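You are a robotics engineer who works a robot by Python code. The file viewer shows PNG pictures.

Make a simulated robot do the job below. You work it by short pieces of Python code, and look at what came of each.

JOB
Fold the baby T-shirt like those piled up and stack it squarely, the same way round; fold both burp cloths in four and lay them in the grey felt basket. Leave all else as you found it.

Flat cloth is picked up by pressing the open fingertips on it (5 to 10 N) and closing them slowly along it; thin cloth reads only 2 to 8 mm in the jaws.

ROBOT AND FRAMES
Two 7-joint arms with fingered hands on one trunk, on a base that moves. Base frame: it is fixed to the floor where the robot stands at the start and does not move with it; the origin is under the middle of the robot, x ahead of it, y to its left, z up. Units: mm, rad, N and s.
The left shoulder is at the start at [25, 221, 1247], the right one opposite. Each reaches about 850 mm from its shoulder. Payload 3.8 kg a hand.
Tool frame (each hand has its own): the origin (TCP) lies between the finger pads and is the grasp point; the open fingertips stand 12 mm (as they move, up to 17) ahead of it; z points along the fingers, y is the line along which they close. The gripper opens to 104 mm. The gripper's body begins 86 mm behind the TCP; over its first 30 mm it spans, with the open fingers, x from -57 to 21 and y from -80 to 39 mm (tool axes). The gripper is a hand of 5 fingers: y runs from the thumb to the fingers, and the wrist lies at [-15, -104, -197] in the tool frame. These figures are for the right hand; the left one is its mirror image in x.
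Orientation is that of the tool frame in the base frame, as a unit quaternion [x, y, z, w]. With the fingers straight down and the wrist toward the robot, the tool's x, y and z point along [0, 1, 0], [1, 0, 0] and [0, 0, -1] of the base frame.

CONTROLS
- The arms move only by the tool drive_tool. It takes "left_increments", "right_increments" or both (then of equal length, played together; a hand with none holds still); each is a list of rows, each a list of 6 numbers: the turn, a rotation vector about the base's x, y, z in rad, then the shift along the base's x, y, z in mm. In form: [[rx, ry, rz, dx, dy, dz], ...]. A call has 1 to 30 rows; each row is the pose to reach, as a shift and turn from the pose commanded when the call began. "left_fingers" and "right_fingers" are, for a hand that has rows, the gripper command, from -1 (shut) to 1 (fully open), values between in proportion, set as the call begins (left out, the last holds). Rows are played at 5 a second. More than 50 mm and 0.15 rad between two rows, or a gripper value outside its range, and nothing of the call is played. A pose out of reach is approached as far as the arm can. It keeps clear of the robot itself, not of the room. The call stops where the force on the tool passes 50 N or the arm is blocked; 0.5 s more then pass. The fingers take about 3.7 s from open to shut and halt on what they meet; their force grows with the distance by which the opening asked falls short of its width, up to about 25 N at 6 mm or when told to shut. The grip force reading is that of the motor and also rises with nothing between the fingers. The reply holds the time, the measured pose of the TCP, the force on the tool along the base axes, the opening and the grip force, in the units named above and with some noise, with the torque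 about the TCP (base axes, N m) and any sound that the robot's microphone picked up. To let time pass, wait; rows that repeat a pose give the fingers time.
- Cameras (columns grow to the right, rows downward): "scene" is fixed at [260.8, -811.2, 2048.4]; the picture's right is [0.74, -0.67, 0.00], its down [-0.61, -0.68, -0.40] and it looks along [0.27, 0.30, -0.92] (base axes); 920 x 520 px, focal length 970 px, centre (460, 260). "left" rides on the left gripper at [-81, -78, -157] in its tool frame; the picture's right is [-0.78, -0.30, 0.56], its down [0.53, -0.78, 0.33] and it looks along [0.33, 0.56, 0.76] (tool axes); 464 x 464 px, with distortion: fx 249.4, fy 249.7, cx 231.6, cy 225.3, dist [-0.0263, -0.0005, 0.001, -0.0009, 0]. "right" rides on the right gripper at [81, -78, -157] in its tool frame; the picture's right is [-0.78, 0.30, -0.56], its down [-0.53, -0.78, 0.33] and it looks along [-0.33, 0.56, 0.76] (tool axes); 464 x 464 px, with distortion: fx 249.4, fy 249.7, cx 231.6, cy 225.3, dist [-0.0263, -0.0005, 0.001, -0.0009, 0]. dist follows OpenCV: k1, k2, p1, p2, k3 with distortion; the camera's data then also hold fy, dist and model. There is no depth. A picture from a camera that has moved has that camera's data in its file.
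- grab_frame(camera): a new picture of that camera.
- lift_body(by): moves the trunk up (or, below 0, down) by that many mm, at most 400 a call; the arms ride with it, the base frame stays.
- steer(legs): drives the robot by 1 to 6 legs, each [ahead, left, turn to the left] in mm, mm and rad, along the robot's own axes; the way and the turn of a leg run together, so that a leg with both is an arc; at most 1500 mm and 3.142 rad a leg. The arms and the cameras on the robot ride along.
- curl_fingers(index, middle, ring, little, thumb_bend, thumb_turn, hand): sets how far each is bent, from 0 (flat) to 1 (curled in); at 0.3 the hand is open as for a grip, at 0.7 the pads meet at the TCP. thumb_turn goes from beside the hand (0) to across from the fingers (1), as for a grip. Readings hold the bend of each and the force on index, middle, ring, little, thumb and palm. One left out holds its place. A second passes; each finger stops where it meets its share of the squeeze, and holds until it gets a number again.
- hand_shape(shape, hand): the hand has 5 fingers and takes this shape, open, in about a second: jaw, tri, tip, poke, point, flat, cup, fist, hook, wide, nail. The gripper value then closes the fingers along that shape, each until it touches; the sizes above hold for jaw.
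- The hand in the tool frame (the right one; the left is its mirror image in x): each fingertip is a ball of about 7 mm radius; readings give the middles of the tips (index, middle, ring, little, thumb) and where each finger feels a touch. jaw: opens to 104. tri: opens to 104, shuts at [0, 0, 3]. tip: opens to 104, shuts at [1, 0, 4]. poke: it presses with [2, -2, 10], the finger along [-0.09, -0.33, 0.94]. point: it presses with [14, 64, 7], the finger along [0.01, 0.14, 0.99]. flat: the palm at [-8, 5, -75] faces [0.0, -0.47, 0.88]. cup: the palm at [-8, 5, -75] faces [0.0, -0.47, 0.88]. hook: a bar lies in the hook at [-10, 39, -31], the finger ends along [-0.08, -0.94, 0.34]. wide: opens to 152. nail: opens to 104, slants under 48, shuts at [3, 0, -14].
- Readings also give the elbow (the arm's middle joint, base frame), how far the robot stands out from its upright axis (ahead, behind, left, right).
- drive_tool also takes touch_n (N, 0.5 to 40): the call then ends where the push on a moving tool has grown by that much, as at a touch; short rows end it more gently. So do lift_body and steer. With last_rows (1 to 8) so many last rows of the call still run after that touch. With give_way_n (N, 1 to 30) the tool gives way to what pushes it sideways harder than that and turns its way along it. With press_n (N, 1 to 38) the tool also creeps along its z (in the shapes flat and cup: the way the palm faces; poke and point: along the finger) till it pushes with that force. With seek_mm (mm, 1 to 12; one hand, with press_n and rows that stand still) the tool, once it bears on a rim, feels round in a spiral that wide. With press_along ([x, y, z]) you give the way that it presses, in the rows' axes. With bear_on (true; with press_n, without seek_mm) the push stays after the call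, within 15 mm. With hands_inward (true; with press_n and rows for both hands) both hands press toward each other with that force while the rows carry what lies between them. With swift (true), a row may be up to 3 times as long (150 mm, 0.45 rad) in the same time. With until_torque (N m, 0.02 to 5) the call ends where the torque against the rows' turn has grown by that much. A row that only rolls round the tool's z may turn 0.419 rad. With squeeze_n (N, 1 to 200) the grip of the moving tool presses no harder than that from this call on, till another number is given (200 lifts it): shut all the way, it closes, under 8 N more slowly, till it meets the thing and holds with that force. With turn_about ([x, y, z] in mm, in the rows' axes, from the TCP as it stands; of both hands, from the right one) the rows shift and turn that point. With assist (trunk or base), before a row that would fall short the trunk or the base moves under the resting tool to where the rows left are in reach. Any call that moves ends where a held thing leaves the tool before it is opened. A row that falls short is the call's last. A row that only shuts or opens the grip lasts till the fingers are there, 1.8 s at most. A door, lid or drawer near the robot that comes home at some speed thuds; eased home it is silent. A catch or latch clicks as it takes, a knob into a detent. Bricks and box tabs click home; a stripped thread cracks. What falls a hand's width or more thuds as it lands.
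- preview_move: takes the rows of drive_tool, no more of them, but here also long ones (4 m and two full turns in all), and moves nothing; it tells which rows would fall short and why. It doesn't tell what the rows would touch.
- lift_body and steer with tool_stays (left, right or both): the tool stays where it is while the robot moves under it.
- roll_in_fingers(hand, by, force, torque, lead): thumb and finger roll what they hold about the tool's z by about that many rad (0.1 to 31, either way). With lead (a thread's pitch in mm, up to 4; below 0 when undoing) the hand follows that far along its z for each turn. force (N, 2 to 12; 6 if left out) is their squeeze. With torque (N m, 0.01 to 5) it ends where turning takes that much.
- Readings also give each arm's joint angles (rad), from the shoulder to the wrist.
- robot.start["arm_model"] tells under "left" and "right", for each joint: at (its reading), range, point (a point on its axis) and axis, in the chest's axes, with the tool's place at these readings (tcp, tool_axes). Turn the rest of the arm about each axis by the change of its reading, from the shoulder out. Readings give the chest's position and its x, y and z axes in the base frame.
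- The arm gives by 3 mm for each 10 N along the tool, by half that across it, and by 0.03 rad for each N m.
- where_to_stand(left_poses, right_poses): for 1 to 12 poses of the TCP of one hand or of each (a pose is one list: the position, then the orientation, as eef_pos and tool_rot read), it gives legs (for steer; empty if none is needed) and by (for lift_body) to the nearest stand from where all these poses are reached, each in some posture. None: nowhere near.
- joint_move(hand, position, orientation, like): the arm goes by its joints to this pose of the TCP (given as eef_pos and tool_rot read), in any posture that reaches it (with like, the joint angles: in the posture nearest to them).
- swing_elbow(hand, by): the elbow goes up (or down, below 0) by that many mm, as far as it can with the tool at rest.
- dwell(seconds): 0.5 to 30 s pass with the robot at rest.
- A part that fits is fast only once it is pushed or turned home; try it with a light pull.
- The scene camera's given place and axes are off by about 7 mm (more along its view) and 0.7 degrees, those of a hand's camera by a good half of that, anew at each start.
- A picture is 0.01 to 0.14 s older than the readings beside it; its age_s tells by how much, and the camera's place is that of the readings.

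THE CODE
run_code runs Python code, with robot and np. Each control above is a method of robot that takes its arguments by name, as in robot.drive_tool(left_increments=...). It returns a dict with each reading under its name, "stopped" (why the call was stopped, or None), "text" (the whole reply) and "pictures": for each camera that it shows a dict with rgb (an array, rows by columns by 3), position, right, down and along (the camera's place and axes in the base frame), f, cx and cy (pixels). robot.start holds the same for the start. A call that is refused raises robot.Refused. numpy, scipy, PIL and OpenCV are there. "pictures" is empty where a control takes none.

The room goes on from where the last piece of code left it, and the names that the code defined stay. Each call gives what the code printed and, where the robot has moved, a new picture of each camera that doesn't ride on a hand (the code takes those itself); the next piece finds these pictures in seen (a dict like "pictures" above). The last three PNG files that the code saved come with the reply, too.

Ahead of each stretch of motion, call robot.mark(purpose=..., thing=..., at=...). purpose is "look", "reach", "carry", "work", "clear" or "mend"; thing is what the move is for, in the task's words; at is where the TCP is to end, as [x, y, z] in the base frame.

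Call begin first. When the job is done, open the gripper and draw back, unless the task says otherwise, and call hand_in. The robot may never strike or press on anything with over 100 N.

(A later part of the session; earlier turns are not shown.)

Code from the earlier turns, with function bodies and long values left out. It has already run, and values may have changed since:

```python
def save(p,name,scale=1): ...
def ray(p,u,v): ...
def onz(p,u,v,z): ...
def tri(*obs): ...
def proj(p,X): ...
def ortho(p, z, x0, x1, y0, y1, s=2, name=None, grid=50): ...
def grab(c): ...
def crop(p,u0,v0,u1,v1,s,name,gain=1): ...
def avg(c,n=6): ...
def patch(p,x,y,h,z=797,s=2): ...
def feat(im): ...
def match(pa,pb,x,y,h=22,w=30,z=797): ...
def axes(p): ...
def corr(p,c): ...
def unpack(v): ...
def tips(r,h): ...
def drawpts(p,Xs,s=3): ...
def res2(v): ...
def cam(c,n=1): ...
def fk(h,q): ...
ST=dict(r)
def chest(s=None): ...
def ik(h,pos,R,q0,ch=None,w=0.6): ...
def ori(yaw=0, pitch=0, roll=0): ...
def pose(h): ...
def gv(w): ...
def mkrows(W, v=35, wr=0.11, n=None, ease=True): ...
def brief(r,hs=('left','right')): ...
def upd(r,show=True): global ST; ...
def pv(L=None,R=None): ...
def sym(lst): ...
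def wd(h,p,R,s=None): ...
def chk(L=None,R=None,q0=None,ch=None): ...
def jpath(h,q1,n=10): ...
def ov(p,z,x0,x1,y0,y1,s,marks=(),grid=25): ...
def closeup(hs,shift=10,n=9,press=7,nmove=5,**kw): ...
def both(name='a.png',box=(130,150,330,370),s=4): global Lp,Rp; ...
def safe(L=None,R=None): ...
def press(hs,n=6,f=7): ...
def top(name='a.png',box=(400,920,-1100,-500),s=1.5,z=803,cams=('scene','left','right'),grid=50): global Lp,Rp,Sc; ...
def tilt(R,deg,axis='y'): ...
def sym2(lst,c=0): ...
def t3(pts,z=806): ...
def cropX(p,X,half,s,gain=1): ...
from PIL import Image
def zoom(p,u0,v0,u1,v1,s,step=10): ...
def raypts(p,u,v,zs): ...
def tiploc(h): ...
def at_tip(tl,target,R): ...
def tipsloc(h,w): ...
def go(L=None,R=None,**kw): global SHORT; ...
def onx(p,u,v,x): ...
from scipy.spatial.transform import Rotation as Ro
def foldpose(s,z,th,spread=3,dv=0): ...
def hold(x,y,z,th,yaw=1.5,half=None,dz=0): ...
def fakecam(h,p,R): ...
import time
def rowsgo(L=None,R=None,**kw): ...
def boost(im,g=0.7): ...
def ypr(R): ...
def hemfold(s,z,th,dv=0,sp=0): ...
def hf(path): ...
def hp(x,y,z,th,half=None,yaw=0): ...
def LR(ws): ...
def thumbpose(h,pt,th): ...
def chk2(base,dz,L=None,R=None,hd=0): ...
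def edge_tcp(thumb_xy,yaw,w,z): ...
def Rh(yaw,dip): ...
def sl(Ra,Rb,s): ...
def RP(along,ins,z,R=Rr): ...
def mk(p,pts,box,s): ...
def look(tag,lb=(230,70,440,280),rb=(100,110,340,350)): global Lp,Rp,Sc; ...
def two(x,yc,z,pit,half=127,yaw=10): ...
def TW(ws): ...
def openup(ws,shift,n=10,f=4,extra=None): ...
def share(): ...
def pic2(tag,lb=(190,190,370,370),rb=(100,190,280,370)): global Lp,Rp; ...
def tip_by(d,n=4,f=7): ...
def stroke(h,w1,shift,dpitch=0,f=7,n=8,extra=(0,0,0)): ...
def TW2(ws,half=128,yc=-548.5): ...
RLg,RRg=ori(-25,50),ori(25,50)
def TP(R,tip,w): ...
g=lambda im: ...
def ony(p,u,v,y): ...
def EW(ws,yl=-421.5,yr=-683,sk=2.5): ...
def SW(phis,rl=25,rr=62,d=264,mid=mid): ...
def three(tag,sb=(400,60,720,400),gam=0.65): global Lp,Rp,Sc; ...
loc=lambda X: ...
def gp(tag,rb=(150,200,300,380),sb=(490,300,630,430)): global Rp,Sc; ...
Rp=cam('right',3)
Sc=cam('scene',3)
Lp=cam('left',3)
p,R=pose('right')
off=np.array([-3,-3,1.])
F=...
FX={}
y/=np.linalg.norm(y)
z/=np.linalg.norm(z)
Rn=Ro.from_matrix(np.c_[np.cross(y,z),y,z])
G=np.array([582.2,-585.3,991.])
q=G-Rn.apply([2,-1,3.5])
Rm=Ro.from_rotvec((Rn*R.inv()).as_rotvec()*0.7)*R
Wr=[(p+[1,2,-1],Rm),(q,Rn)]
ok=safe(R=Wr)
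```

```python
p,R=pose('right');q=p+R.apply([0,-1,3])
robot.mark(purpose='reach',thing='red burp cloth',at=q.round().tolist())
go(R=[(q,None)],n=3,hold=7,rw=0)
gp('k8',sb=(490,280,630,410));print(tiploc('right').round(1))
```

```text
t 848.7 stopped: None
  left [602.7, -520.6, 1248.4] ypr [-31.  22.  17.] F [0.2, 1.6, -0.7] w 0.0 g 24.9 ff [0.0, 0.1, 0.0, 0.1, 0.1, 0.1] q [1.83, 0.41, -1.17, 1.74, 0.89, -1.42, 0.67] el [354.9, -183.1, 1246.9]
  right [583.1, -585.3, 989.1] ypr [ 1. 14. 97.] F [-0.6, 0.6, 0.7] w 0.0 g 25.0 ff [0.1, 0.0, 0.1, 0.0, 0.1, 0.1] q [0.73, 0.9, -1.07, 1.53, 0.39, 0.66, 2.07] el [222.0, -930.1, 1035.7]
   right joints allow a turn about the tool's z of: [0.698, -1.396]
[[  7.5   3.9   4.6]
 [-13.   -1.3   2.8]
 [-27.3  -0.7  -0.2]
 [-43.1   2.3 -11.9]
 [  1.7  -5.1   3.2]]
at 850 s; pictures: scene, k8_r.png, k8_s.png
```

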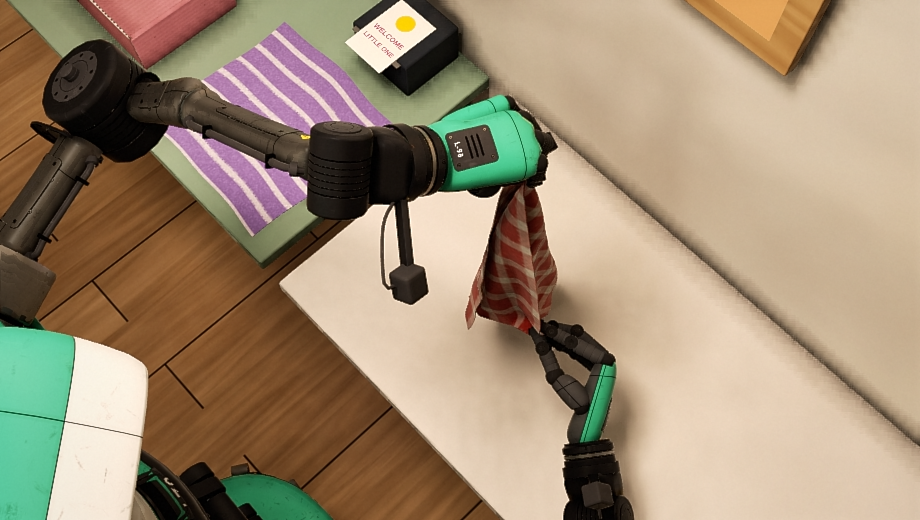

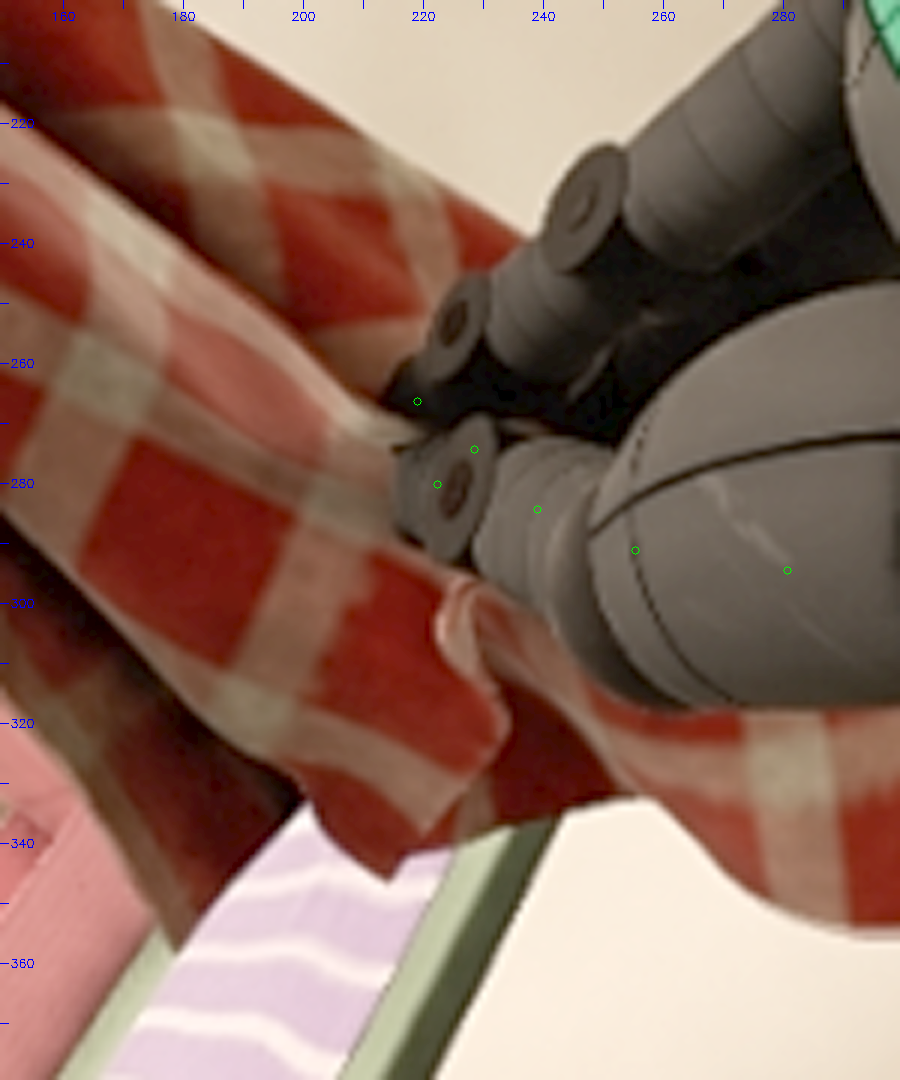

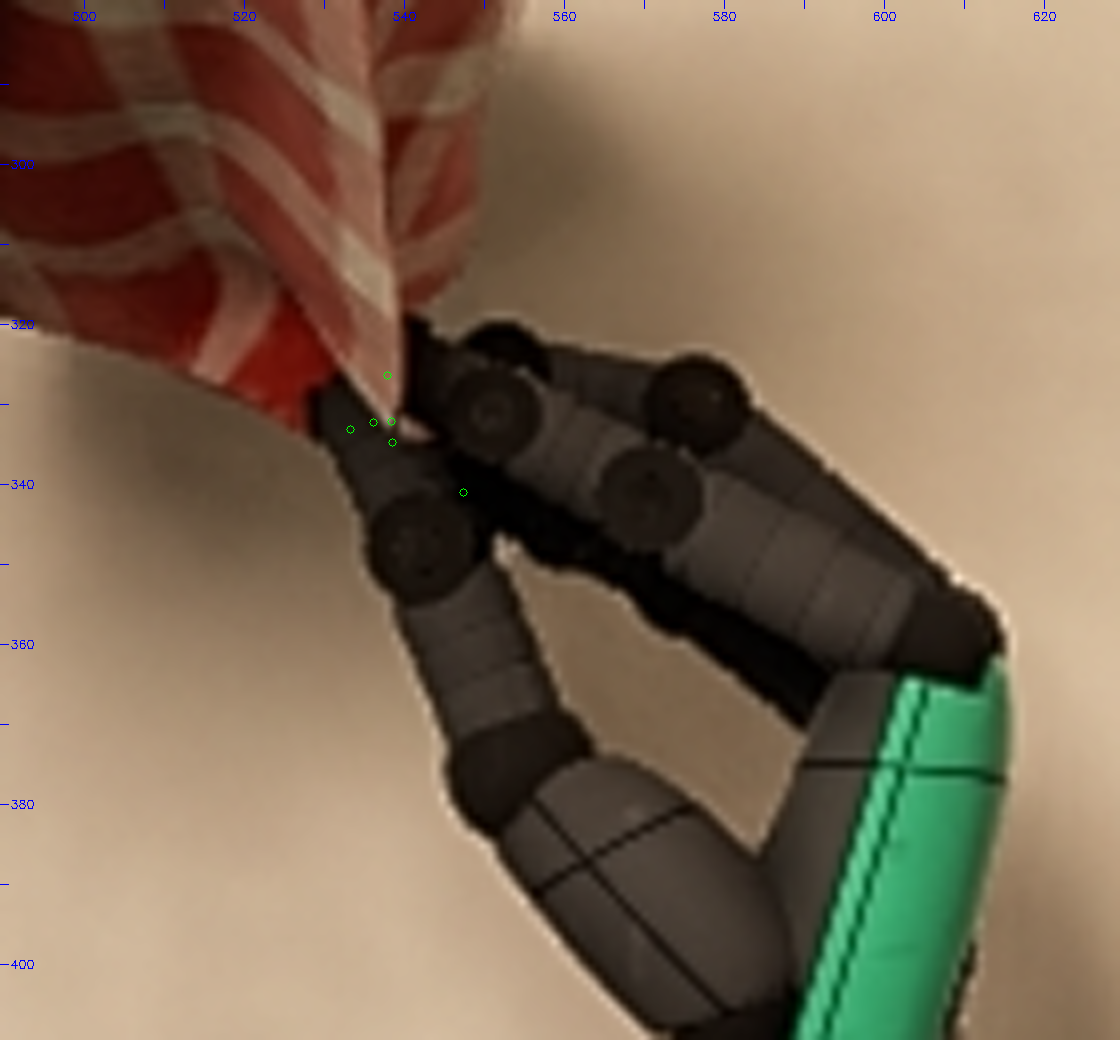

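```python
pl,Rl=pose('left');pr,Rr=pose('right')
E=EW([(600,1140,18)],yl=-420,yr=-684,sk=3)
(pl1,Rl1),(pr1,Rr1)=E['L'][0],E['R'][0]
m0=(pl+pr)/2;m1=(np.array(pl1)+pr1)/2;d0=pl-pr;d1=np.array(pl1)-pr1
from scipy.spatial.transform import Slerp
def arc(s):
    a=d0/np.linalg.norm(d0);b=d1/np.linalg.norm(d1);om=np.arccos(a@b)
    e=(np.sin((1-s)*om)*a+np.sin(s*om)*b)/np.sin(om)*(np.linalg.norm(d1)+(np.linalg.norm(d0)-np.linalg.norm(d1))*max(0,1-3*s))/2
    m=m0+(m1-m0)*s
    sl=lambda A,B:Ro.from_rotvec((B*A.inv()).as_rotvec()*s)*A
    return (m+e,sl(Rl,Rl1)),(m-e,sl(Rr,Rr1))
A=[arc(s) for s in (.25,.5,.75,1)]
W=dict(L=[a[0] for a in A],R=[a[1] for a in A])
chk(**W);ok=safe(**W);print(ok)
if ok:
    robot.mark(purpose='mend',thing='red burp cloth',at=[600,-552,1140])
    go(**W,v=20,wr=0.1)
    time.sleep(2)
    three('k9')
```

```text
l [ 602. -481. 1235.] d 417 [ 1.83  0.62 -1.23  1.87  0.95 -1.27  0.76] 0.0 [ 330. -128. 1243.]
l [ 601. -448. 1211.] d 389 [ 1.73  0.79 -1.21  1.99  0.93 -1.14  0.82] 0.0 [ 306.  -88. 1217.]
l [ 599. -427. 1178.] d 367 [ 1.58  0.92 -1.16  2.08  0.86 -1.01  0.89] 0.0 [ 281.  -61. 1186.]
l [ 597. -420. 1140.] d 352 [ 1.39  0.99 -1.11  2.14  0.75 -0.87  0.98] 0.0 [ 259.  -46. 1155.]
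r [ 587. -625. 1013.] d 451 [ 0.95  1.14 -1.23  1.72  0.39  0.46  1.95] 0.0 [ 208. -972. 1102.]
r [ 592. -657. 1048.] d 414 [ 1.36  1.32 -1.52  1.88  0.17  0.24  2.05] 0.0 [ 189. -994. 1162.]
r [ 598. -677. 1092.] d 382 [ 2.49  1.26 -2.56  2.02 -0.05  0.03  2.24] 0.2 [ 179. -993. 1251.]
r [ 603. -684. 1140.] d 358 [ 1.94  1.35 -1.71  2.11  1.07 -0.52  0.8 ] 0.0 [ 182. -998. 1213.]
right hand would fall short: row 4 (row 4: joint 3, 7 at its end (1 is at the shoulder); short by 45.0 mm and 0.332 rad; another posture of the arm reaches the last pose; with assist the robot looks for a place from which the rows are in reach)
left fingertips at the last pose, as now bent (base frame): [[600.0, -428.0, 1139.0], [607.0, -410.0, 1138.0], [608.0, -394.0, 1135.0], [610.0, -377.0, 1146.0], [598.0, -418.0, 1137.0]]
right fingertips at the last pose, as now bent (base frame): [[605.0, -675.0, 1139.0], [608.0, -695.0, 1136.0], [614.0, -709.0, 1137.0], [616.0, -726.0, 1146.0], [600.0, -683.0, 1136.0]]
False
at 850 s; pictures: scene
```

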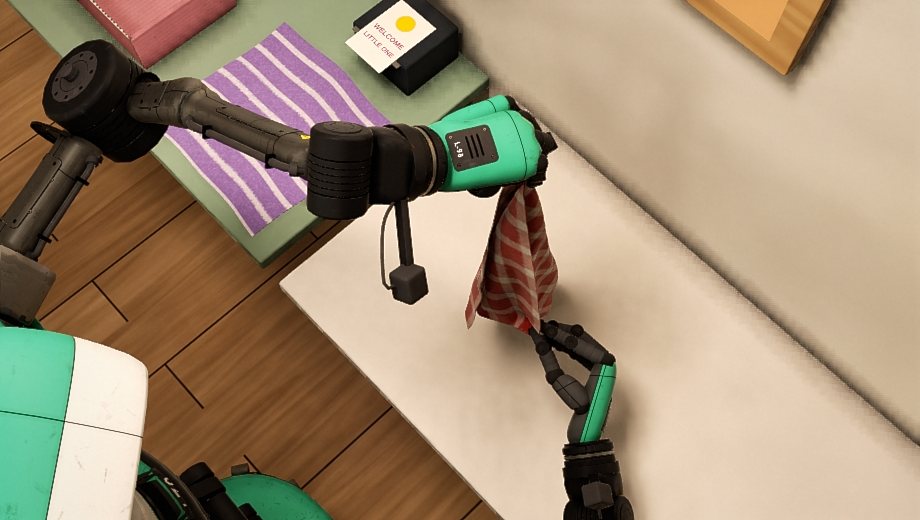

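```python
Ra=Ro.from_euler('x',62,degrees=True)*Rr1; dR=(Rr*Ra.inv()).as_rotvec()
S=(.12,.25,.4,.6,.8,1)
A=[arc(s) for s in S]
Wr=[(a[1][0],Ro.from_rotvec(dR*max(0,1-s/0.35))*Ro.from_euler('x',62*(1-s),degrees=True)*Rr1) for a,s in zip(A,S)]
W=dict(L=[a[0] for a in A],R=Wr)
chk(R=Wr);ok=safe(**W);print(ok)
if ok:
    robot.mark(purpose='mend',thing='red burp cloth',at=[600,-552,1140])
    go(**W,v=20,wr=0.11)
    time.sleep(2)
    three('k9')
```

```text
r [ 585. -605.  999.] d 453 [ 0.69  1.03 -1.02  1.71  0.53  0.47  1.73] 0.0 [ 200. -956. 1058.]
r [ 587. -625. 1013.] d 408 [ 0.44  1.07 -0.68  1.91  0.6   0.18  1.38] 0.0 [ 165. -966. 1051.]
r [ 590. -645. 1033.] d 370 [ 0.24  1.02 -0.37  2.07  0.47 -0.12  1.24] 0.0 [ 142. -963. 1037.]
r [ 594. -666. 1065.] d 358 [ 0.47  1.24 -0.5   2.11  0.66 -0.23  1.12] 0.0 [ 155. -991. 1100.]
r [ 599. -680. 1101.] d 354 [ 0.71  1.29 -0.57  2.13  0.96 -0.45  0.79] 0.0 [ 167. -995. 1127.]
r [ 603. -684. 1140.] d 358 [ 0.95  1.21 -0.61  2.11  1.06 -0.76  0.58] 0.0 [ 196. -987. 1132.]
True
t 853.9 stopped: None
  left [596.3, -419.4, 1140.5] ypr [-19.  33.  -9.] F [0.3, 0.7, -1.0] w 0.0 g 25.1 ff [0.0, 0.0, 0.0, 0.0, 0.0, 0.0] q [1.34, 0.98, -1.05, 2.14, 0.75, -0.88, 0.95] el [259.0, -48.0, 1148.0]
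  right [602.5, -684.3, 1139.8] ypr [19. 33.  9.] F [-0.1, -0.9, 1.1] w 0.0 g 25.4 ff [0.0, 0.1, 0.0, 0.0, 0.1, 0.1] q [1.14, 1.28, -0.84, 2.11, 1.06, -0.68, 0.65] el [190.9, -993.1, 1158.0]
   left joints allow a turn about the tool's z of: [3.491, -2.269] | right joints allow a turn about the tool's z of: [2.443, -3.316]
at 857 s; pictures: scene, k9_h.png, k9_s.png
```

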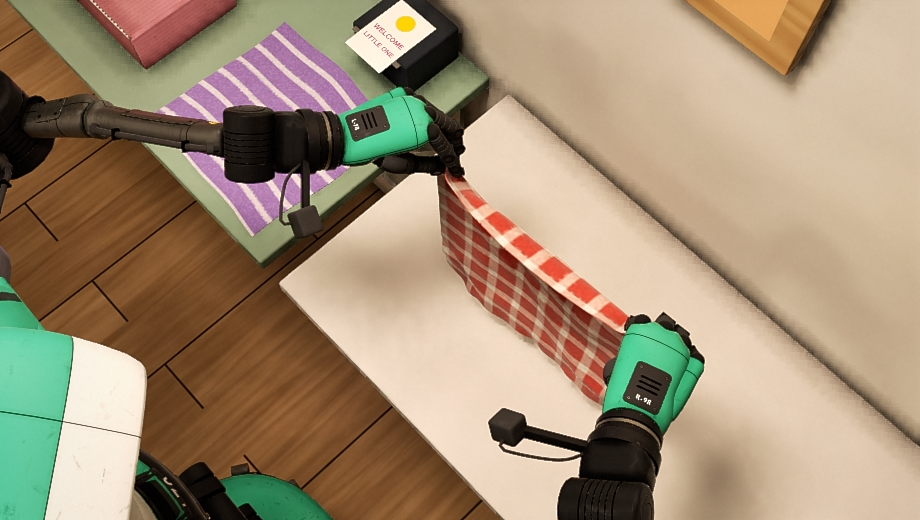

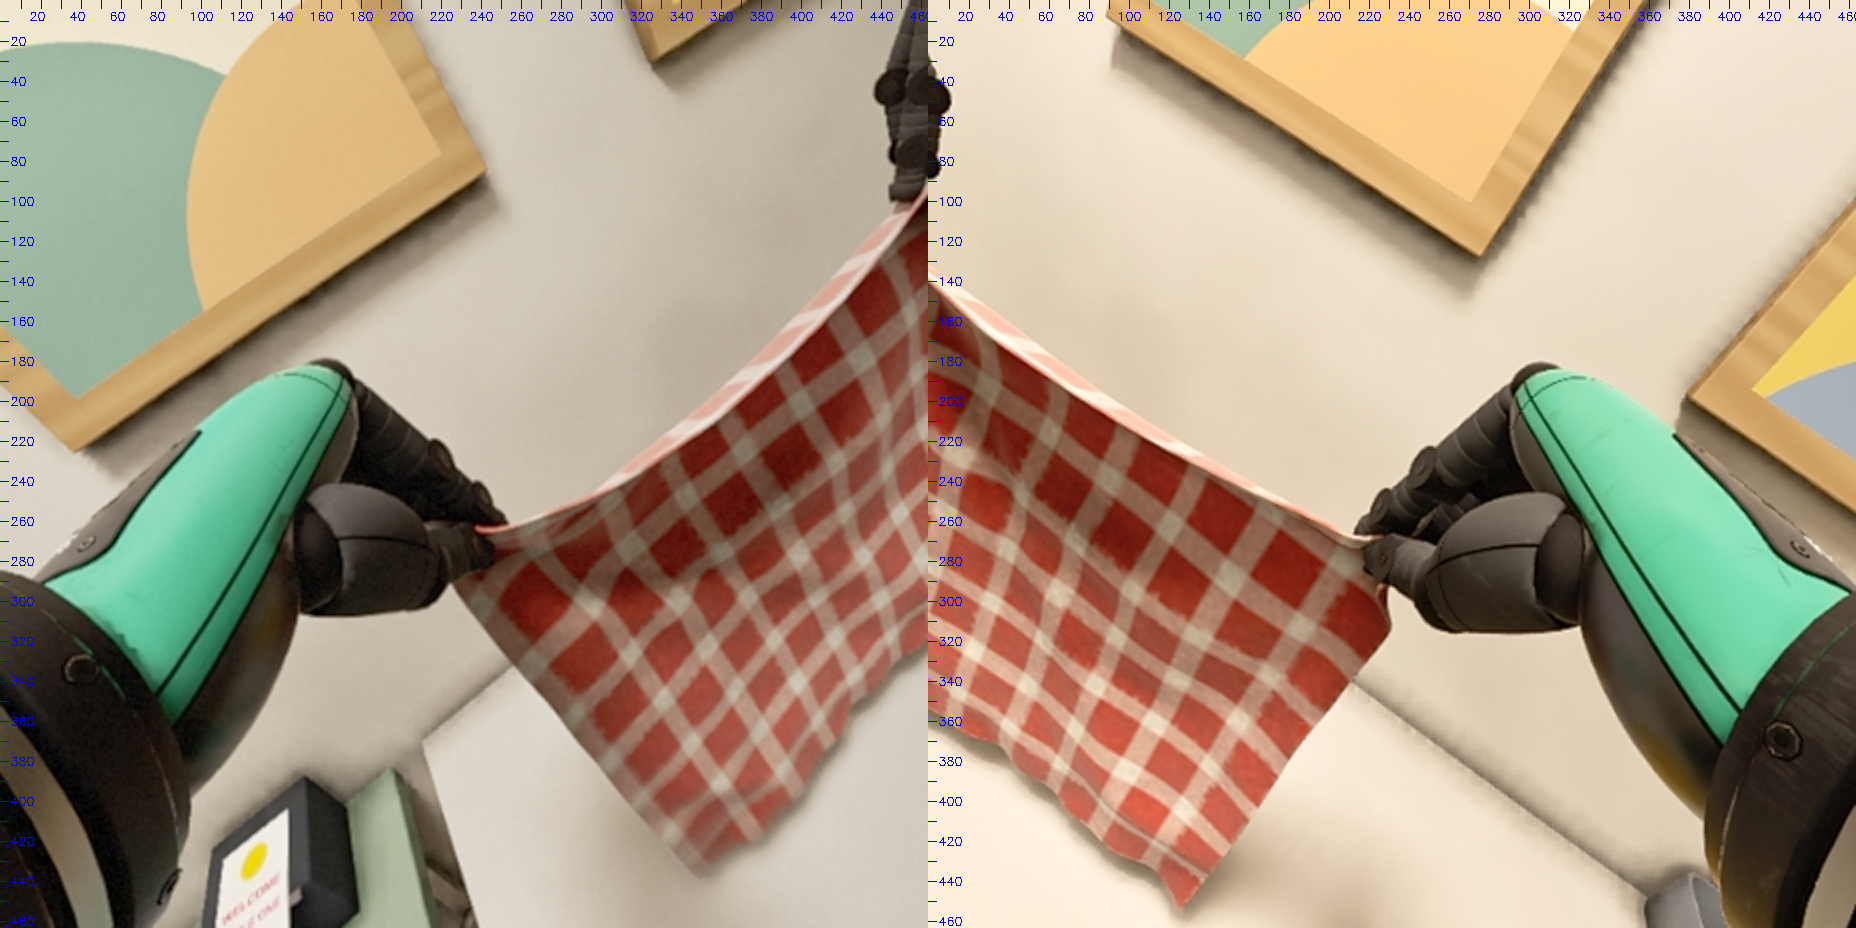

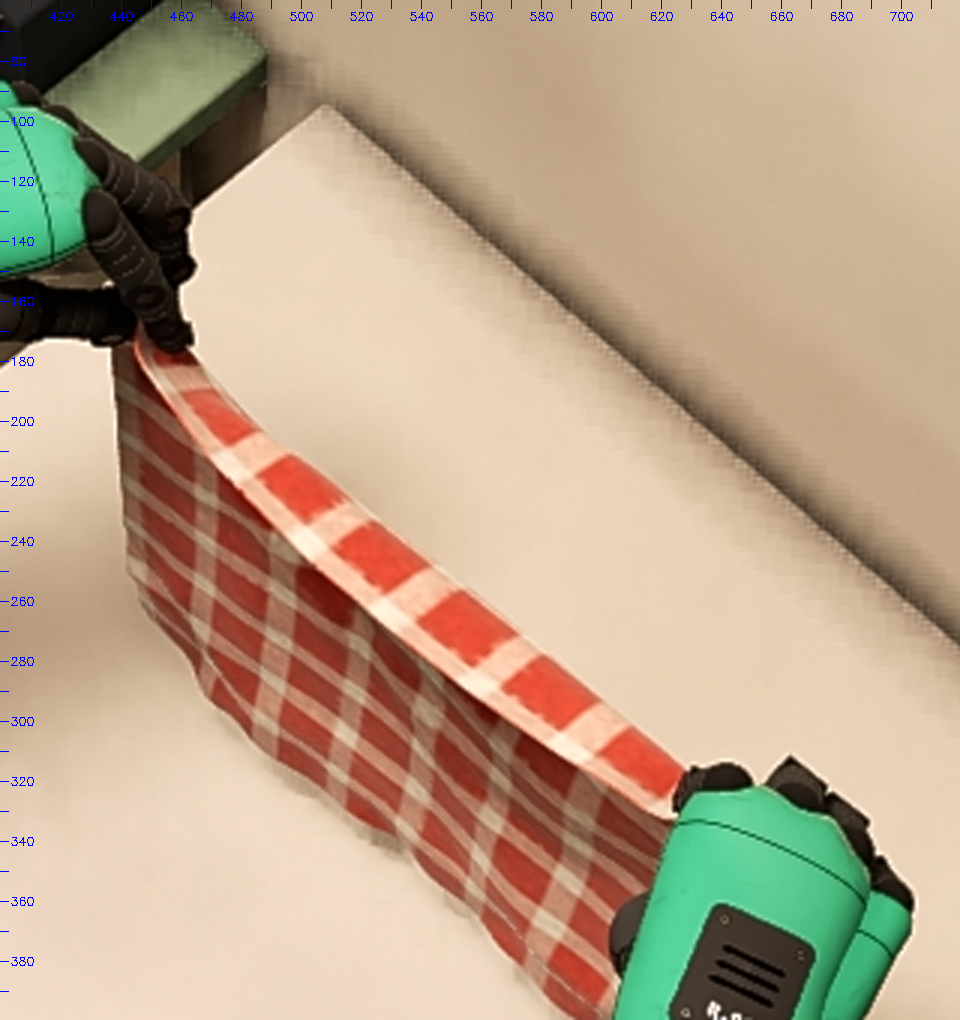

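```python
print(ST['stands out'],ST['robot x, y, heading'])
for nm,P_,u,v in [('V',Lp,352,438),('P',Rp,128,452)]:
    print(nm,[onz(P_,u,v,z).round().tolist() for z in (820,835,850)])
print(tri((Lp,352,438),(Sc,443,253)))
W=EW([(385,1135,26),(385,1080,26),(470,1050,26),(560,1000,25),(630,950,22),(680,905,18),(536,900,8),(470,820,0)],yl=-420,yr=-685,sk=3)
chk2((-99,-500),0,**W)
```

```text
[580.0, 350.0, 520.0, 570.0] [46.3, -499.9, 0.01]
V [[612.0, -410.0, 820.0], [605.0, -410.0, 835.0], [599.0, -411.0, 850.0]]
P [[623.0, -717.0, 820.0], [616.0, -716.0, 835.0], [610.0, -714.0, 850.0]]
(array([ 584.6, -408.8,  903. ]), [8.5, 8.5])
l [ 382 -420 1135] d 301 [ 1.38  1.09 -1.03  2.33  0.91 -1.03  1.04] 0.0 [  94.  -31. 1164.]
l [ 382 -420 1080] d 294 [ 1.22  1.12 -1.07  2.36  0.72 -0.95  1.09] 0.0 [  82.  -27. 1142.]
l [ 467 -420 1050] d 378 [ 1.19  0.94 -1.09  2.03  0.72 -0.82  0.92] 0.0 [ 117.  -58. 1118.]
l [ 557 -420 1000] d 471 [ 1.16  0.73 -1.1   1.62  0.75 -0.64  0.7 ] 0.0 [ 152. -104. 1092.]
l [ 627 -420  950] d 544 [ 1.16  0.53 -1.13  1.21  0.86 -0.42  0.45] 0.0 [ 179. -155. 1077.]
l [ 677 -420  905] d 600 [ 1.14  0.26 -0.97  0.73  1.36 -0.25 -0.34] 0.0 [ 197. -226. 1062.]
l [ 533 -420  900] d 467 [ 0.38  0.33 -0.4   1.64  0.51 -0.39 -0.04] 0.0 [  45. -196.  932.]
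l [ 467 -420  820] d 470 [ 0.13  0.37 -0.45  1.63  0.45  0.02 -0.1 ] 0.0 [ -23. -185.  917.]
r [ 388 -685 1135] d 312 [ 1.14  1.44 -0.8   2.29  1.24 -0.77  0.7 ] 0.0 [    2. -1008.  1182.]
r [ 388 -685 1080] d 305 [ 1.01  1.48 -0.86  2.32  1.06 -0.63  0.79] 0.0 [   -8. -1009.  1178.]
r [ 473 -685 1050] d 389 [ 1.04  1.19 -0.91  1.99  1.06 -0.65  0.59] 0.0 [  57. -983. 1131.]
r [ 563 -685 1000] d 480 [ 1.07  0.9  -0.96  1.58  1.12 -0.56  0.3 ] 0.0 [ 115. -935. 1095.]
r [ 633 -685  950] d 553 [ 1.06  0.64 -0.89  1.15  1.31 -0.46 -0.14] 0.0 [ 155. -875. 1066.]
r [ 683 -685  905] d 609 [ 1.07  0.3  -0.54  0.62  1.56 -0.48 -0.9 ] 0.0 [ 189. -791. 1056.]
r [ 539 -685  900] d 476 [ 0.35  0.49 -0.25  1.6   1.1  -0.39 -0.51] 0.0 [  33. -852.  948.]
r [ 473 -685  820] d 478 [ 0.04  0.19  0.03  1.59  1.71 -0.46 -1.53] 0.0 [ -45. -778.  906.]
at 857 s; pictures: none, as the robot has not moved
```

```python
robot.mark(purpose='work',thing='red burp cloth',at=[390,-552,1138])
upd(robot.steer(legs=[[-115,0,0]]))
print(ST['robot x, y, heading'])
W=EW([(390,1138,34)],yl=-420,yr=-685,sk=3.5)
chk(**W);ok=safe(**W);print(ok)
if ok:
    go(**W,v=13,wr=0.06)
    time.sleep(1.5)
    three('m0',sb=(250,200,600,520))
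```

```text
t 858.7 stopped: None
  left [483.8, -420.9, 1139.4] ypr [-19.  33.  -9.] F [0.8, 0.4, -1.0] w 0.0 g 25.1 ff [0.1, 0.0, 0.1, 0.0, 0.0, 0.0] q [1.34, 0.98, -1.05, 2.14, 0.75, -0.88, 0.95] el [144.9, -49.2, 1148.1]
  right [489.8, -685.5, 1139.3] ypr [19. 33.  9.] F [0.5, -0.7, 1.1] w 0.0 g 25.2 ff [0.0, 0.0, 0.0, 0.1, 0.0, 0.1] q [1.14, 1.28, -0.84, 2.11, 1.06, -0.68, 0.65] el [77.1, -994.1, 1157.9]
[-61.1, -500.3, 0.011]
l [ 386. -420. 1138.] d 301 [ 1.48  1.09 -1.05  2.33  1.11 -1.12  1.04] 0.0 [ 125.  -31. 1178.]
r [ 394. -685. 1138.] d 308 [ 1.19  1.46 -0.77  2.3   1.41 -0.91  0.69] 0.0 [   34. -1009.  1188.]
True
t 861.4 stopped: None
  left [384.7, -419.5, 1139.2] ypr [-17.  18. -14.] F [0.3, 0.2, -0.4] w 0.0 g 24.8 ff [0.0, 0.0, 0.0, 0.0, 0.1, 0.1] q [1.4, 1.07, -0.97, 2.33, 1.1, -1.15, 1.02] el [126.1, -33.0, 1167.2]
  right [392.3, -684.9, 1138.4] ypr [17. 18. 14.] F [0.2, -0.4, 0.2] w 0.0 g 25.1 ff [0.1, 0.0, 0.0, 0.0, 0.0, 0.1] q [1.18, 1.47, -0.76, 2.31, 1.41, -0.91, 0.69] el [30.9, -1009.2, 1189.1]
   left joints allow a turn about the tool's z of: [3.84, -2.094] | right joints allow a turn about the tool's z of: [2.269, -3.491]
at 863 s; pictures: scene, m0_h.png, m0_s.png
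```

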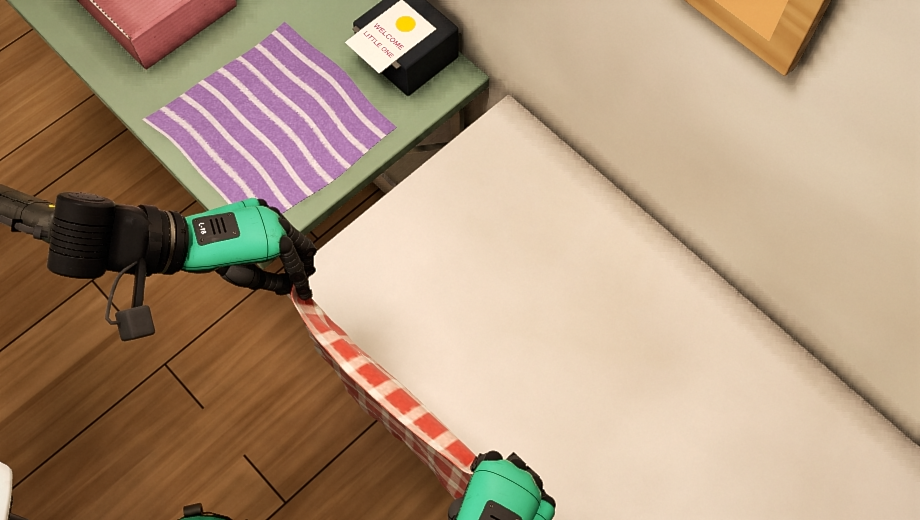

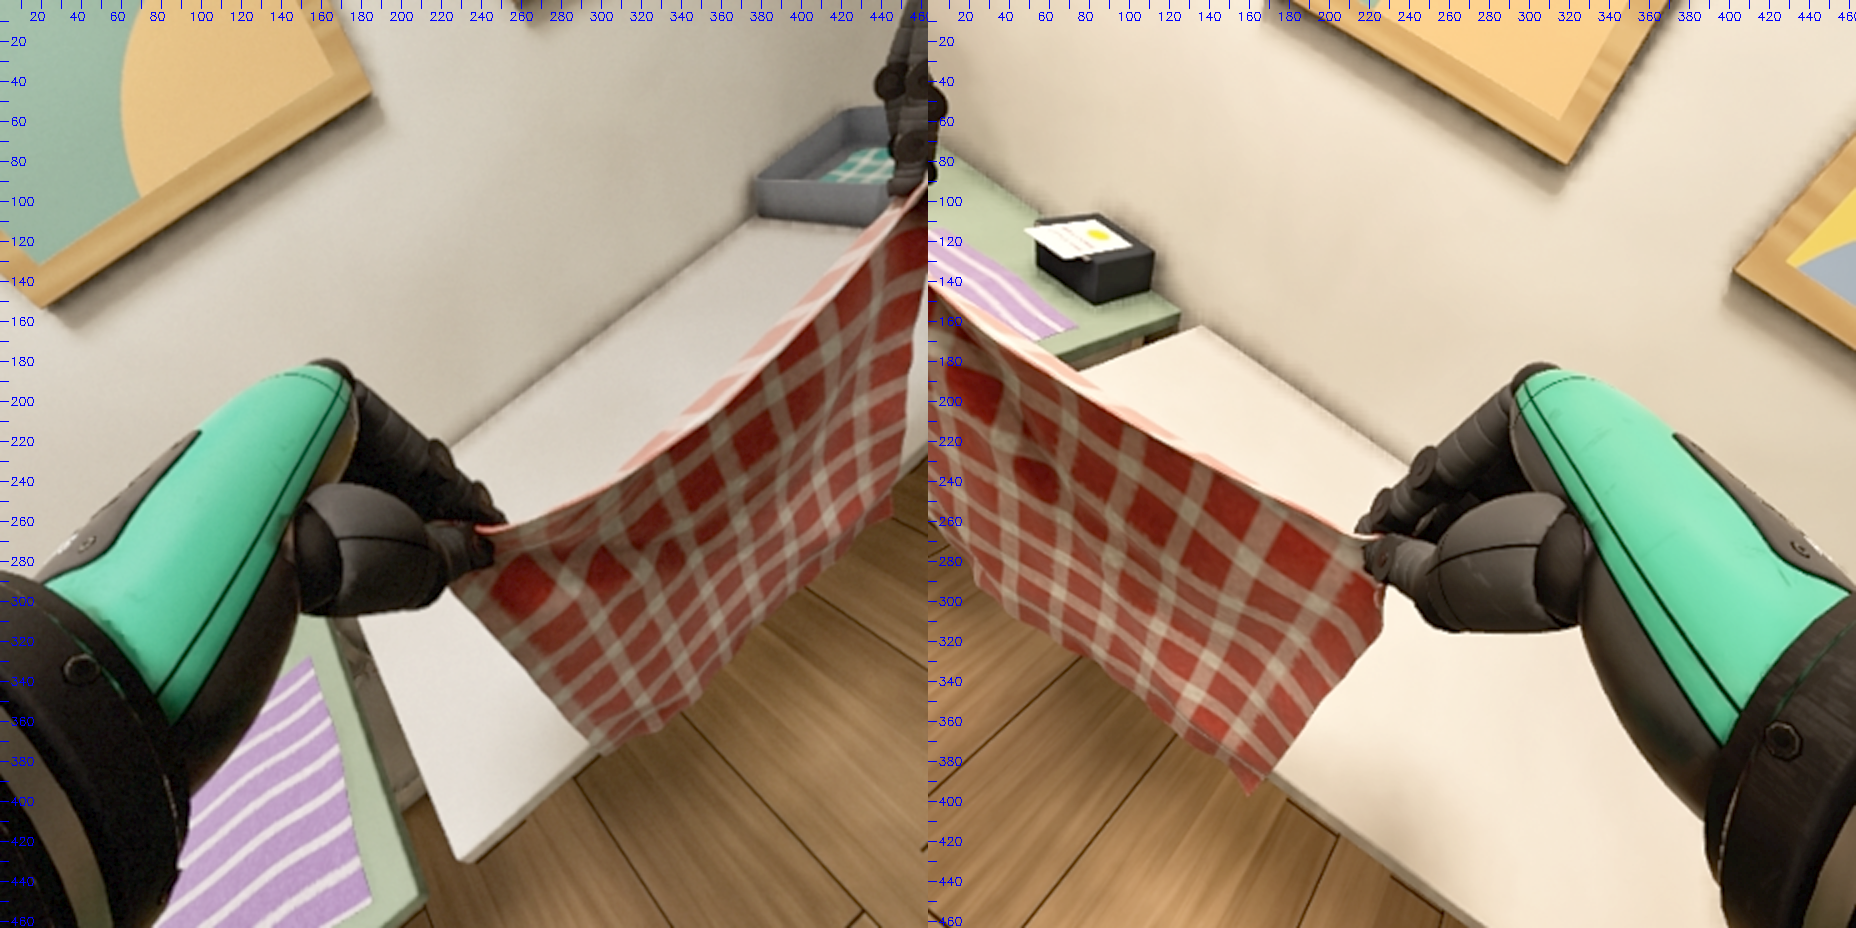

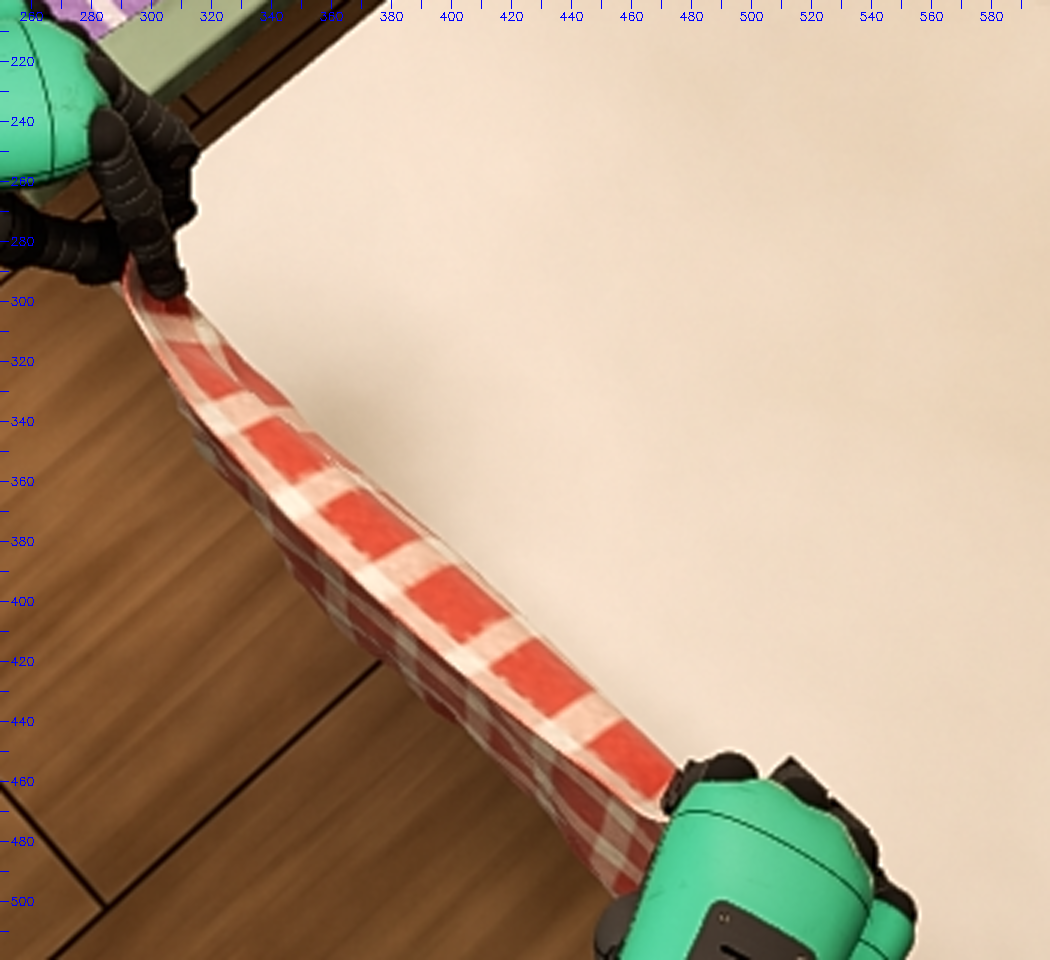

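```python
time.sleep(1.5)
Lp=cam('left',1);Rp=cam('right',1)
Image.fromarray((255*(np.hstack([zoom(Lp,270,220,464,400,5),zoom(Rp,0,240,194,420,5)])/255.)**0.65).astype(np.uint8)).save('m1.png')
print('P',tri((Lp,446,258),(Rp,160,397)))
print('V',tri((Lp,302,377),(Rp,1,268)), [onz(Lp,302,377,z).round().tolist() for z in (825,835,845)])
```

```text
P (array([ 395.6, -711.8,  840.3]), [1.6, 1.6])
V (array([ 386.6, -404. ,  866.8]), [5.9, 5.9]) [[407.0, -402.0, 825.0], [404.0, -402.0, 835.0], [400.0, -403.0, 845.0]]
at 863 s; pictures: m1.png
```

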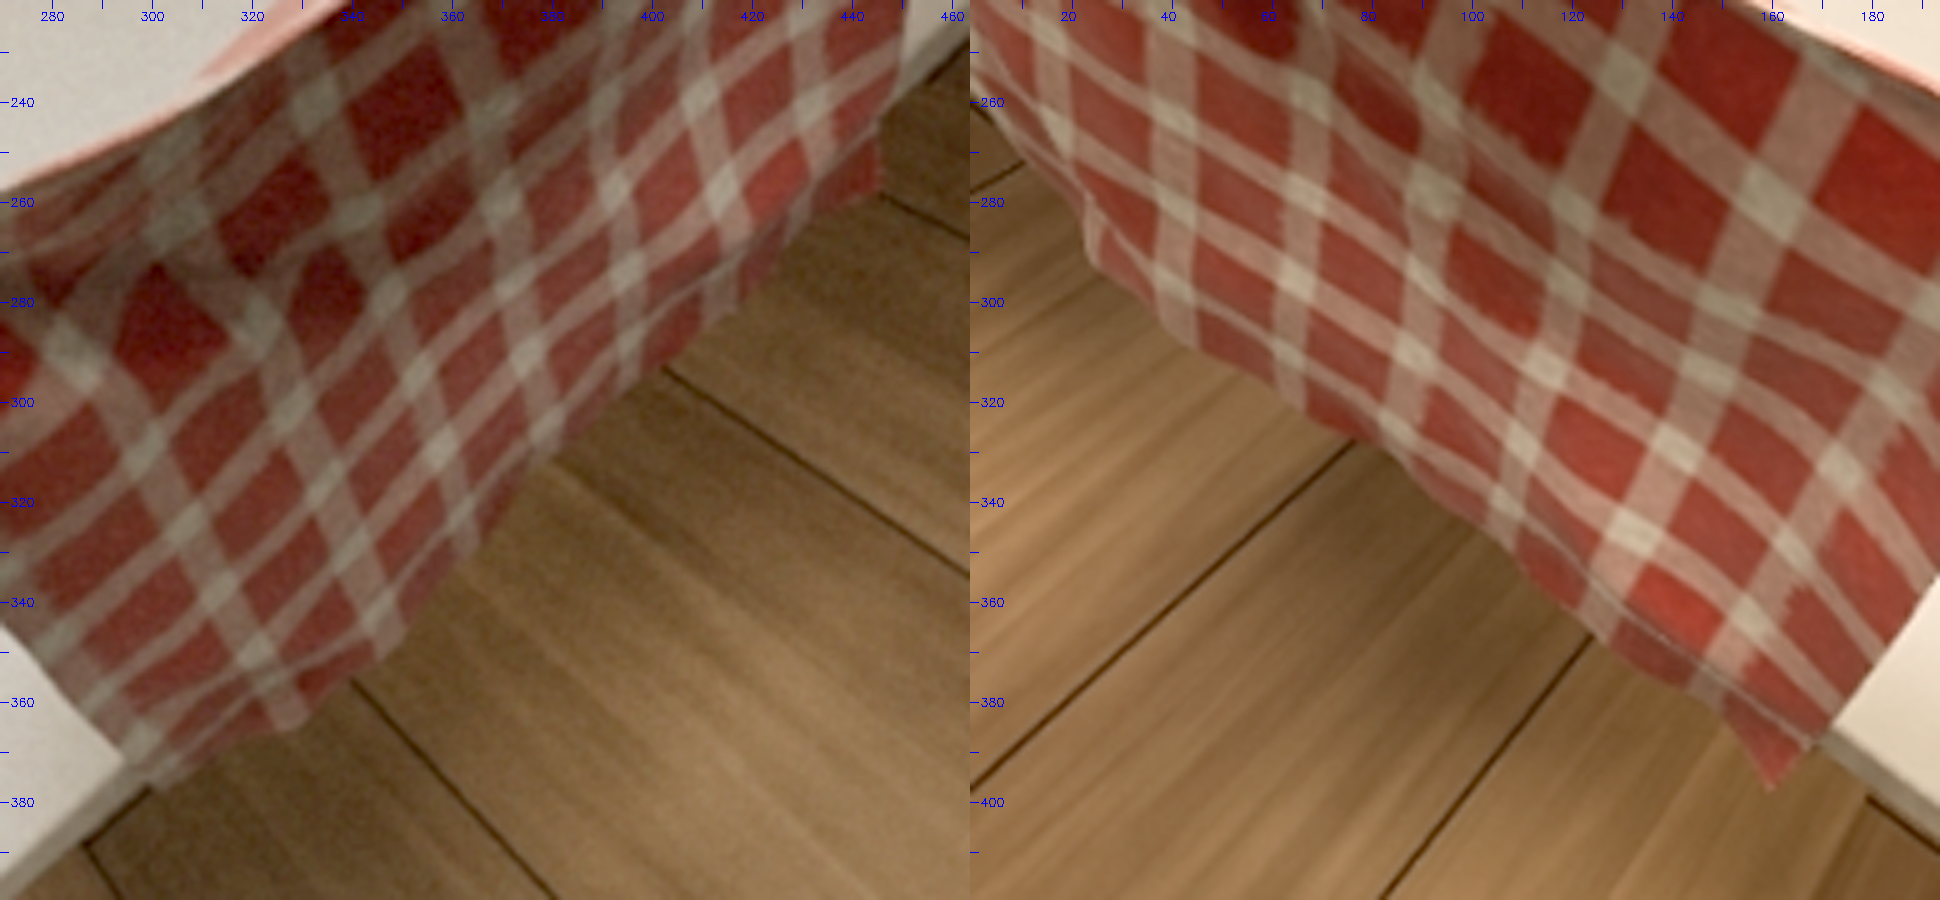

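```python
W=EW([(390,1080,34),(412,1052,33),(465,1028,31),(535,992,28),(615,945,24),(686,905,19)],yl=-419.5,yr=-685,sk=3.5)
chk(**W);ok=safe(**W);print(ok)
if ok:
    robot.mark(purpose='work',thing='red burp cloth',at=[686,-552,905])
    go(**W,v=20)
    top('m2.png',box=(380,760,-760,-350),s=1.4,z=803)
```

```text
l [ 386. -420. 1080.] d 290 [ 1.28  1.12 -1.06  2.37  0.92 -1.04  1.07] 0.0 [ 111.  -27. 1150.]
l [ 408. -420. 1052.] d 307 [ 1.21  1.09 -1.08  2.31  0.82 -0.97  1.05] 0.0 [ 115.  -31. 1135.]
l [ 462. -420. 1028.] d 356 [ 1.15  0.98 -1.09  2.12  0.76 -0.88  0.96] 0.0 [ 133.  -49. 1115.]
l [ 532. -420.  992.] d 423 [ 1.1   0.83 -1.09  1.84  0.7  -0.73  0.82] 0.0 [ 156.  -79. 1089.]
l [ 612. -420.  945.] d 505 [ 1.09  0.63 -1.1   1.45  0.71 -0.51  0.62] 0.0 [ 185. -126. 1067.]
l [ 682. -420.  905.] d 579 [ 1.18  0.41 -1.22  0.95  1.03 -0.21  0.25] 0.0 [ 219. -186. 1071.]
r [ 394. -685. 1080.] d 298 [ 1.05  1.52 -0.83  2.34  1.26 -0.75  0.73] 0.0 [   19. -1011.  1188.]
r [ 416. -685. 1052.] d 315 [ 0.98  1.45 -0.86  2.28  1.15 -0.7   0.73] 0.0 [   34. -1008.  1172.]
r [ 468. -685. 1028.] d 363 [ 0.96  1.28 -0.89  2.09  1.08 -0.68  0.64] 0.0 [  70. -993. 1139.]
r [ 538. -685.  992.] d 430 [ 0.97  1.07 -0.92  1.81  1.04 -0.6   0.48] 0.0 [ 112. -964. 1103.]
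r [ 618. -685.  945.] d 511 [ 1.    0.81 -0.95  1.41  1.15 -0.45  0.15] 0.0 [ 158. -915. 1071.]
r [ 690. -685.  905.] d 584 [ 0.98  0.46 -0.7   0.91  1.47 -0.42 -0.58] 0.0 [ 198. -832. 1040.]
True
t 868.3 stopped: None
  left [682.9, -420.0, 905.0] ypr [-19.  32.  -9.] F [0.6, 0.8, -0.7] w 0.0 g 25.1 ff [0.0, 0.0, 0.0, 0.0, 0.0, 0.1] q [1.29, 0.43, -1.45, 0.95, 0.96, -0.13, 0.52] el [227.0, -182.2, 1094.8]
  right [689.7, -685.5, 905.6] ypr [19. 32.  9.] F [0.2, -1.1, 1.1] w 0.0 g 24.6 ff [0.0, 0.0, 0.0, 0.0, 0.0, 0.0] q [1.08, 0.54, -0.96, 0.9, 1.69, -0.33, -0.58] el [204.1, -846.9, 1062.1]
   left joints allow a turn about the tool's z of: [0.0, 0.0] | right joints allow a turn about the tool's z of: [0.0, 0.0]
at 869 s; pictures: scene, m2.png
```

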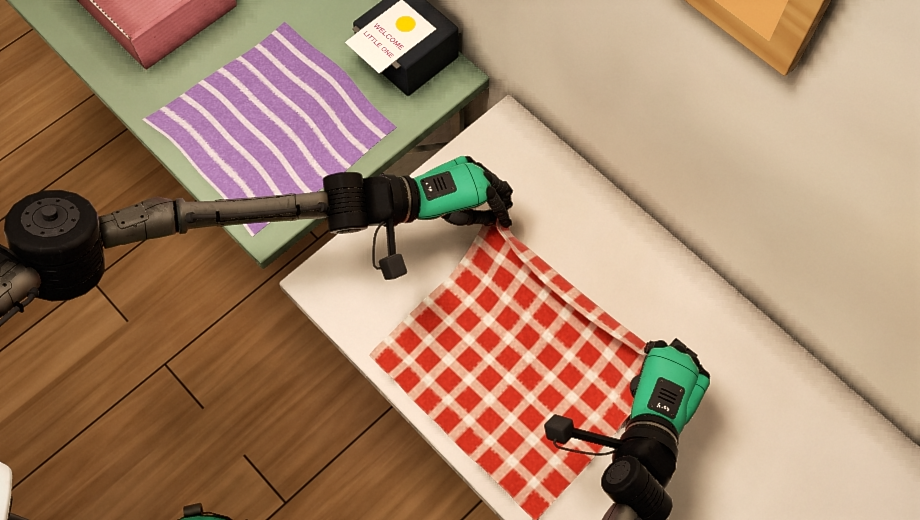

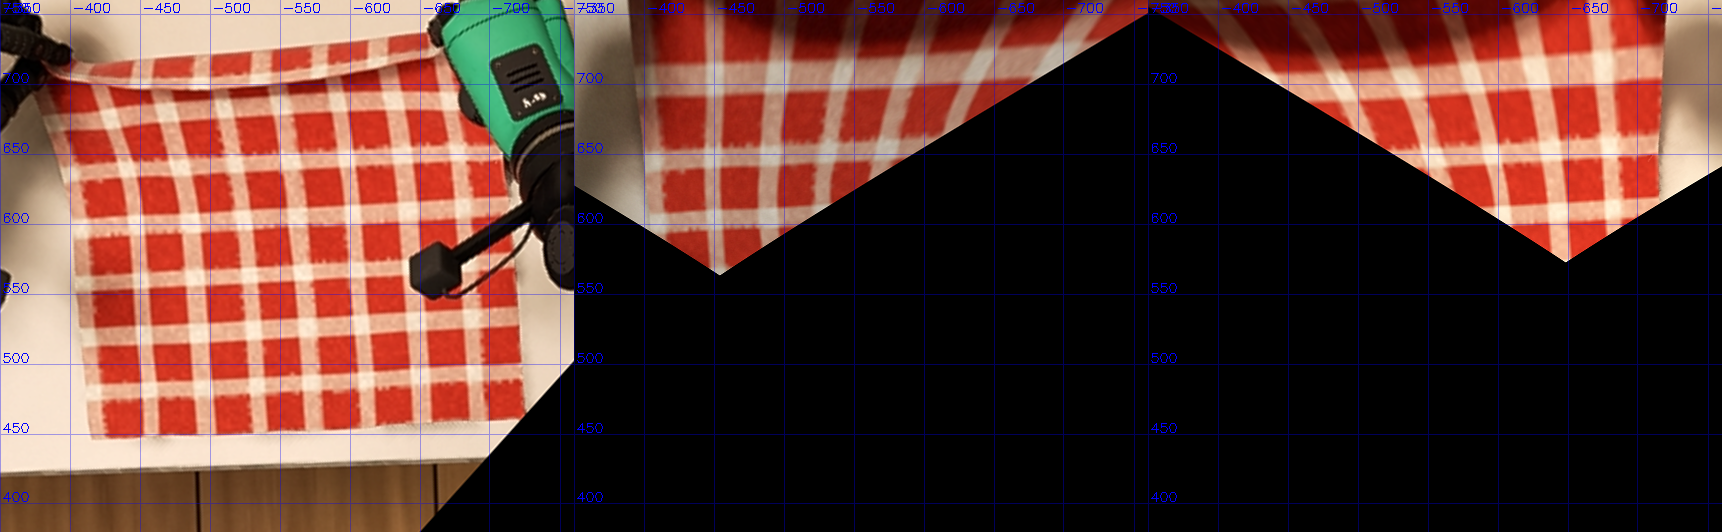

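```python
def EW2(ws):
    Q=lambda t:Ro.from_euler('y',t,degrees=True)
    L=[];R=[]
    for x,z,t in ws:
        yc=-552.7-16.8*np.clip((686-x)/(686-466),0,1);sk=3.5+1.5*np.clip((686-x)/220,0,1)
        L.append(((x-sk,yc+133,z),Q(t)*RLg));R.append(((x+sk,yc-133,z),Q(t)*RRg))
    return dict(L=L,R=R)
W=EW2([(620,925,15),(548,905,9),(510,866,4),(488,840,1),(470,824,0)])
chk(**W);ok=safe(**W);print(ok)
if ok:
    robot.mark(purpose='work',thing='red burp cloth',at=[470,-569,824])
    go(**W,v=16)
    top('m3.png',box=(380,700,-760,-350),s=2.5,z=807,cams=('scene',))
    pic2('m4',lb=(190,170,430,410),rb=(30,170,270,410))
```

```text
l [ 616. -425.  925.] d 507 [ 0.92  0.58 -0.99  1.43  0.4  -0.36  0.7 ] 0.0 [ 168. -138. 1031.]
l [ 544. -430.  905.] d 449 [ 0.52  0.58 -0.73  1.72  0.04 -0.37  0.75] 0.0 [  94. -134.  972.]
l [ 505. -433.  866.] d 443 [ 0.25  0.47 -0.57  1.76 -0.2  -0.22  0.72] 0.0 [  34. -159.  934.]
l [ 483. -435.  840.] d 447 [ 0.11  0.38 -0.48  1.74 -0.32 -0.09  0.67] 0.0 [  -2. -183.  918.]
l [ 465. -436.  824.] d 447 [ 0.03  0.33 -0.43  1.73 -0.37 -0.02  0.64] 0.0 [ -24. -196.  912.]
r [ 624. -691.  925.] d 514 [ 0.77  0.72 -0.71  1.39  1.14 -0.33 -0.1 ] 0.0 [ 138. -898. 1027.]
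r [ 552. -696.  905.] d 458 [ 0.38  0.78 -0.47  1.68  0.92 -0.22 -0.04] 0.0 [  62. -917.  993.]
r [ 515. -699.  866.] d 451 [ 0.21  0.81 -0.47  1.71  0.87  0.01 -0.07] 0.0 [  26. -924.  988.]
r [ 493. -701.  840.] d 456 [ 0.14  0.82 -0.5   1.69  0.84  0.16 -0.08] 0.0 [  11. -925.  986.]
r [ 475. -702.  824.] d 456 [ 0.08  0.83 -0.51  1.69  0.83  0.24 -0.09] 0.0 [  -1. -927.  986.]
True
t 872.8 stopped: None
  left [464.5, -435.5, 823.7] ypr [-25.  50.  -0.] F [0.8, 1.2, -1.0] w 0.0 g 24.4 ff [0.1, 0.0, 0.0, 0.0, 0.0, 0.1] q [0.02, 0.33, -0.43, 1.74, -0.47, -0.02, 0.74] el [-25.0, -197.1, 910.9]
  right [475.2, -701.6, 823.9] ypr [24. 50.  1.] F [0.4, -1.6, 1.7] w 0.0 g 25.1 ff [0.1, 0.0, 0.0, 0.0, 0.0, 0.0] q [0.02, 0.75, -0.4, 1.7, 0.46, 0.19, 0.2] el [-11.7, -912.1, 970.0]
   left joints allow a turn about the tool's z of: [5.061, -0.349] | right joints allow a turn about the tool's z of: [0.698, -4.538]
at 873 s; pictures: scene, m3.png, m4.png
```

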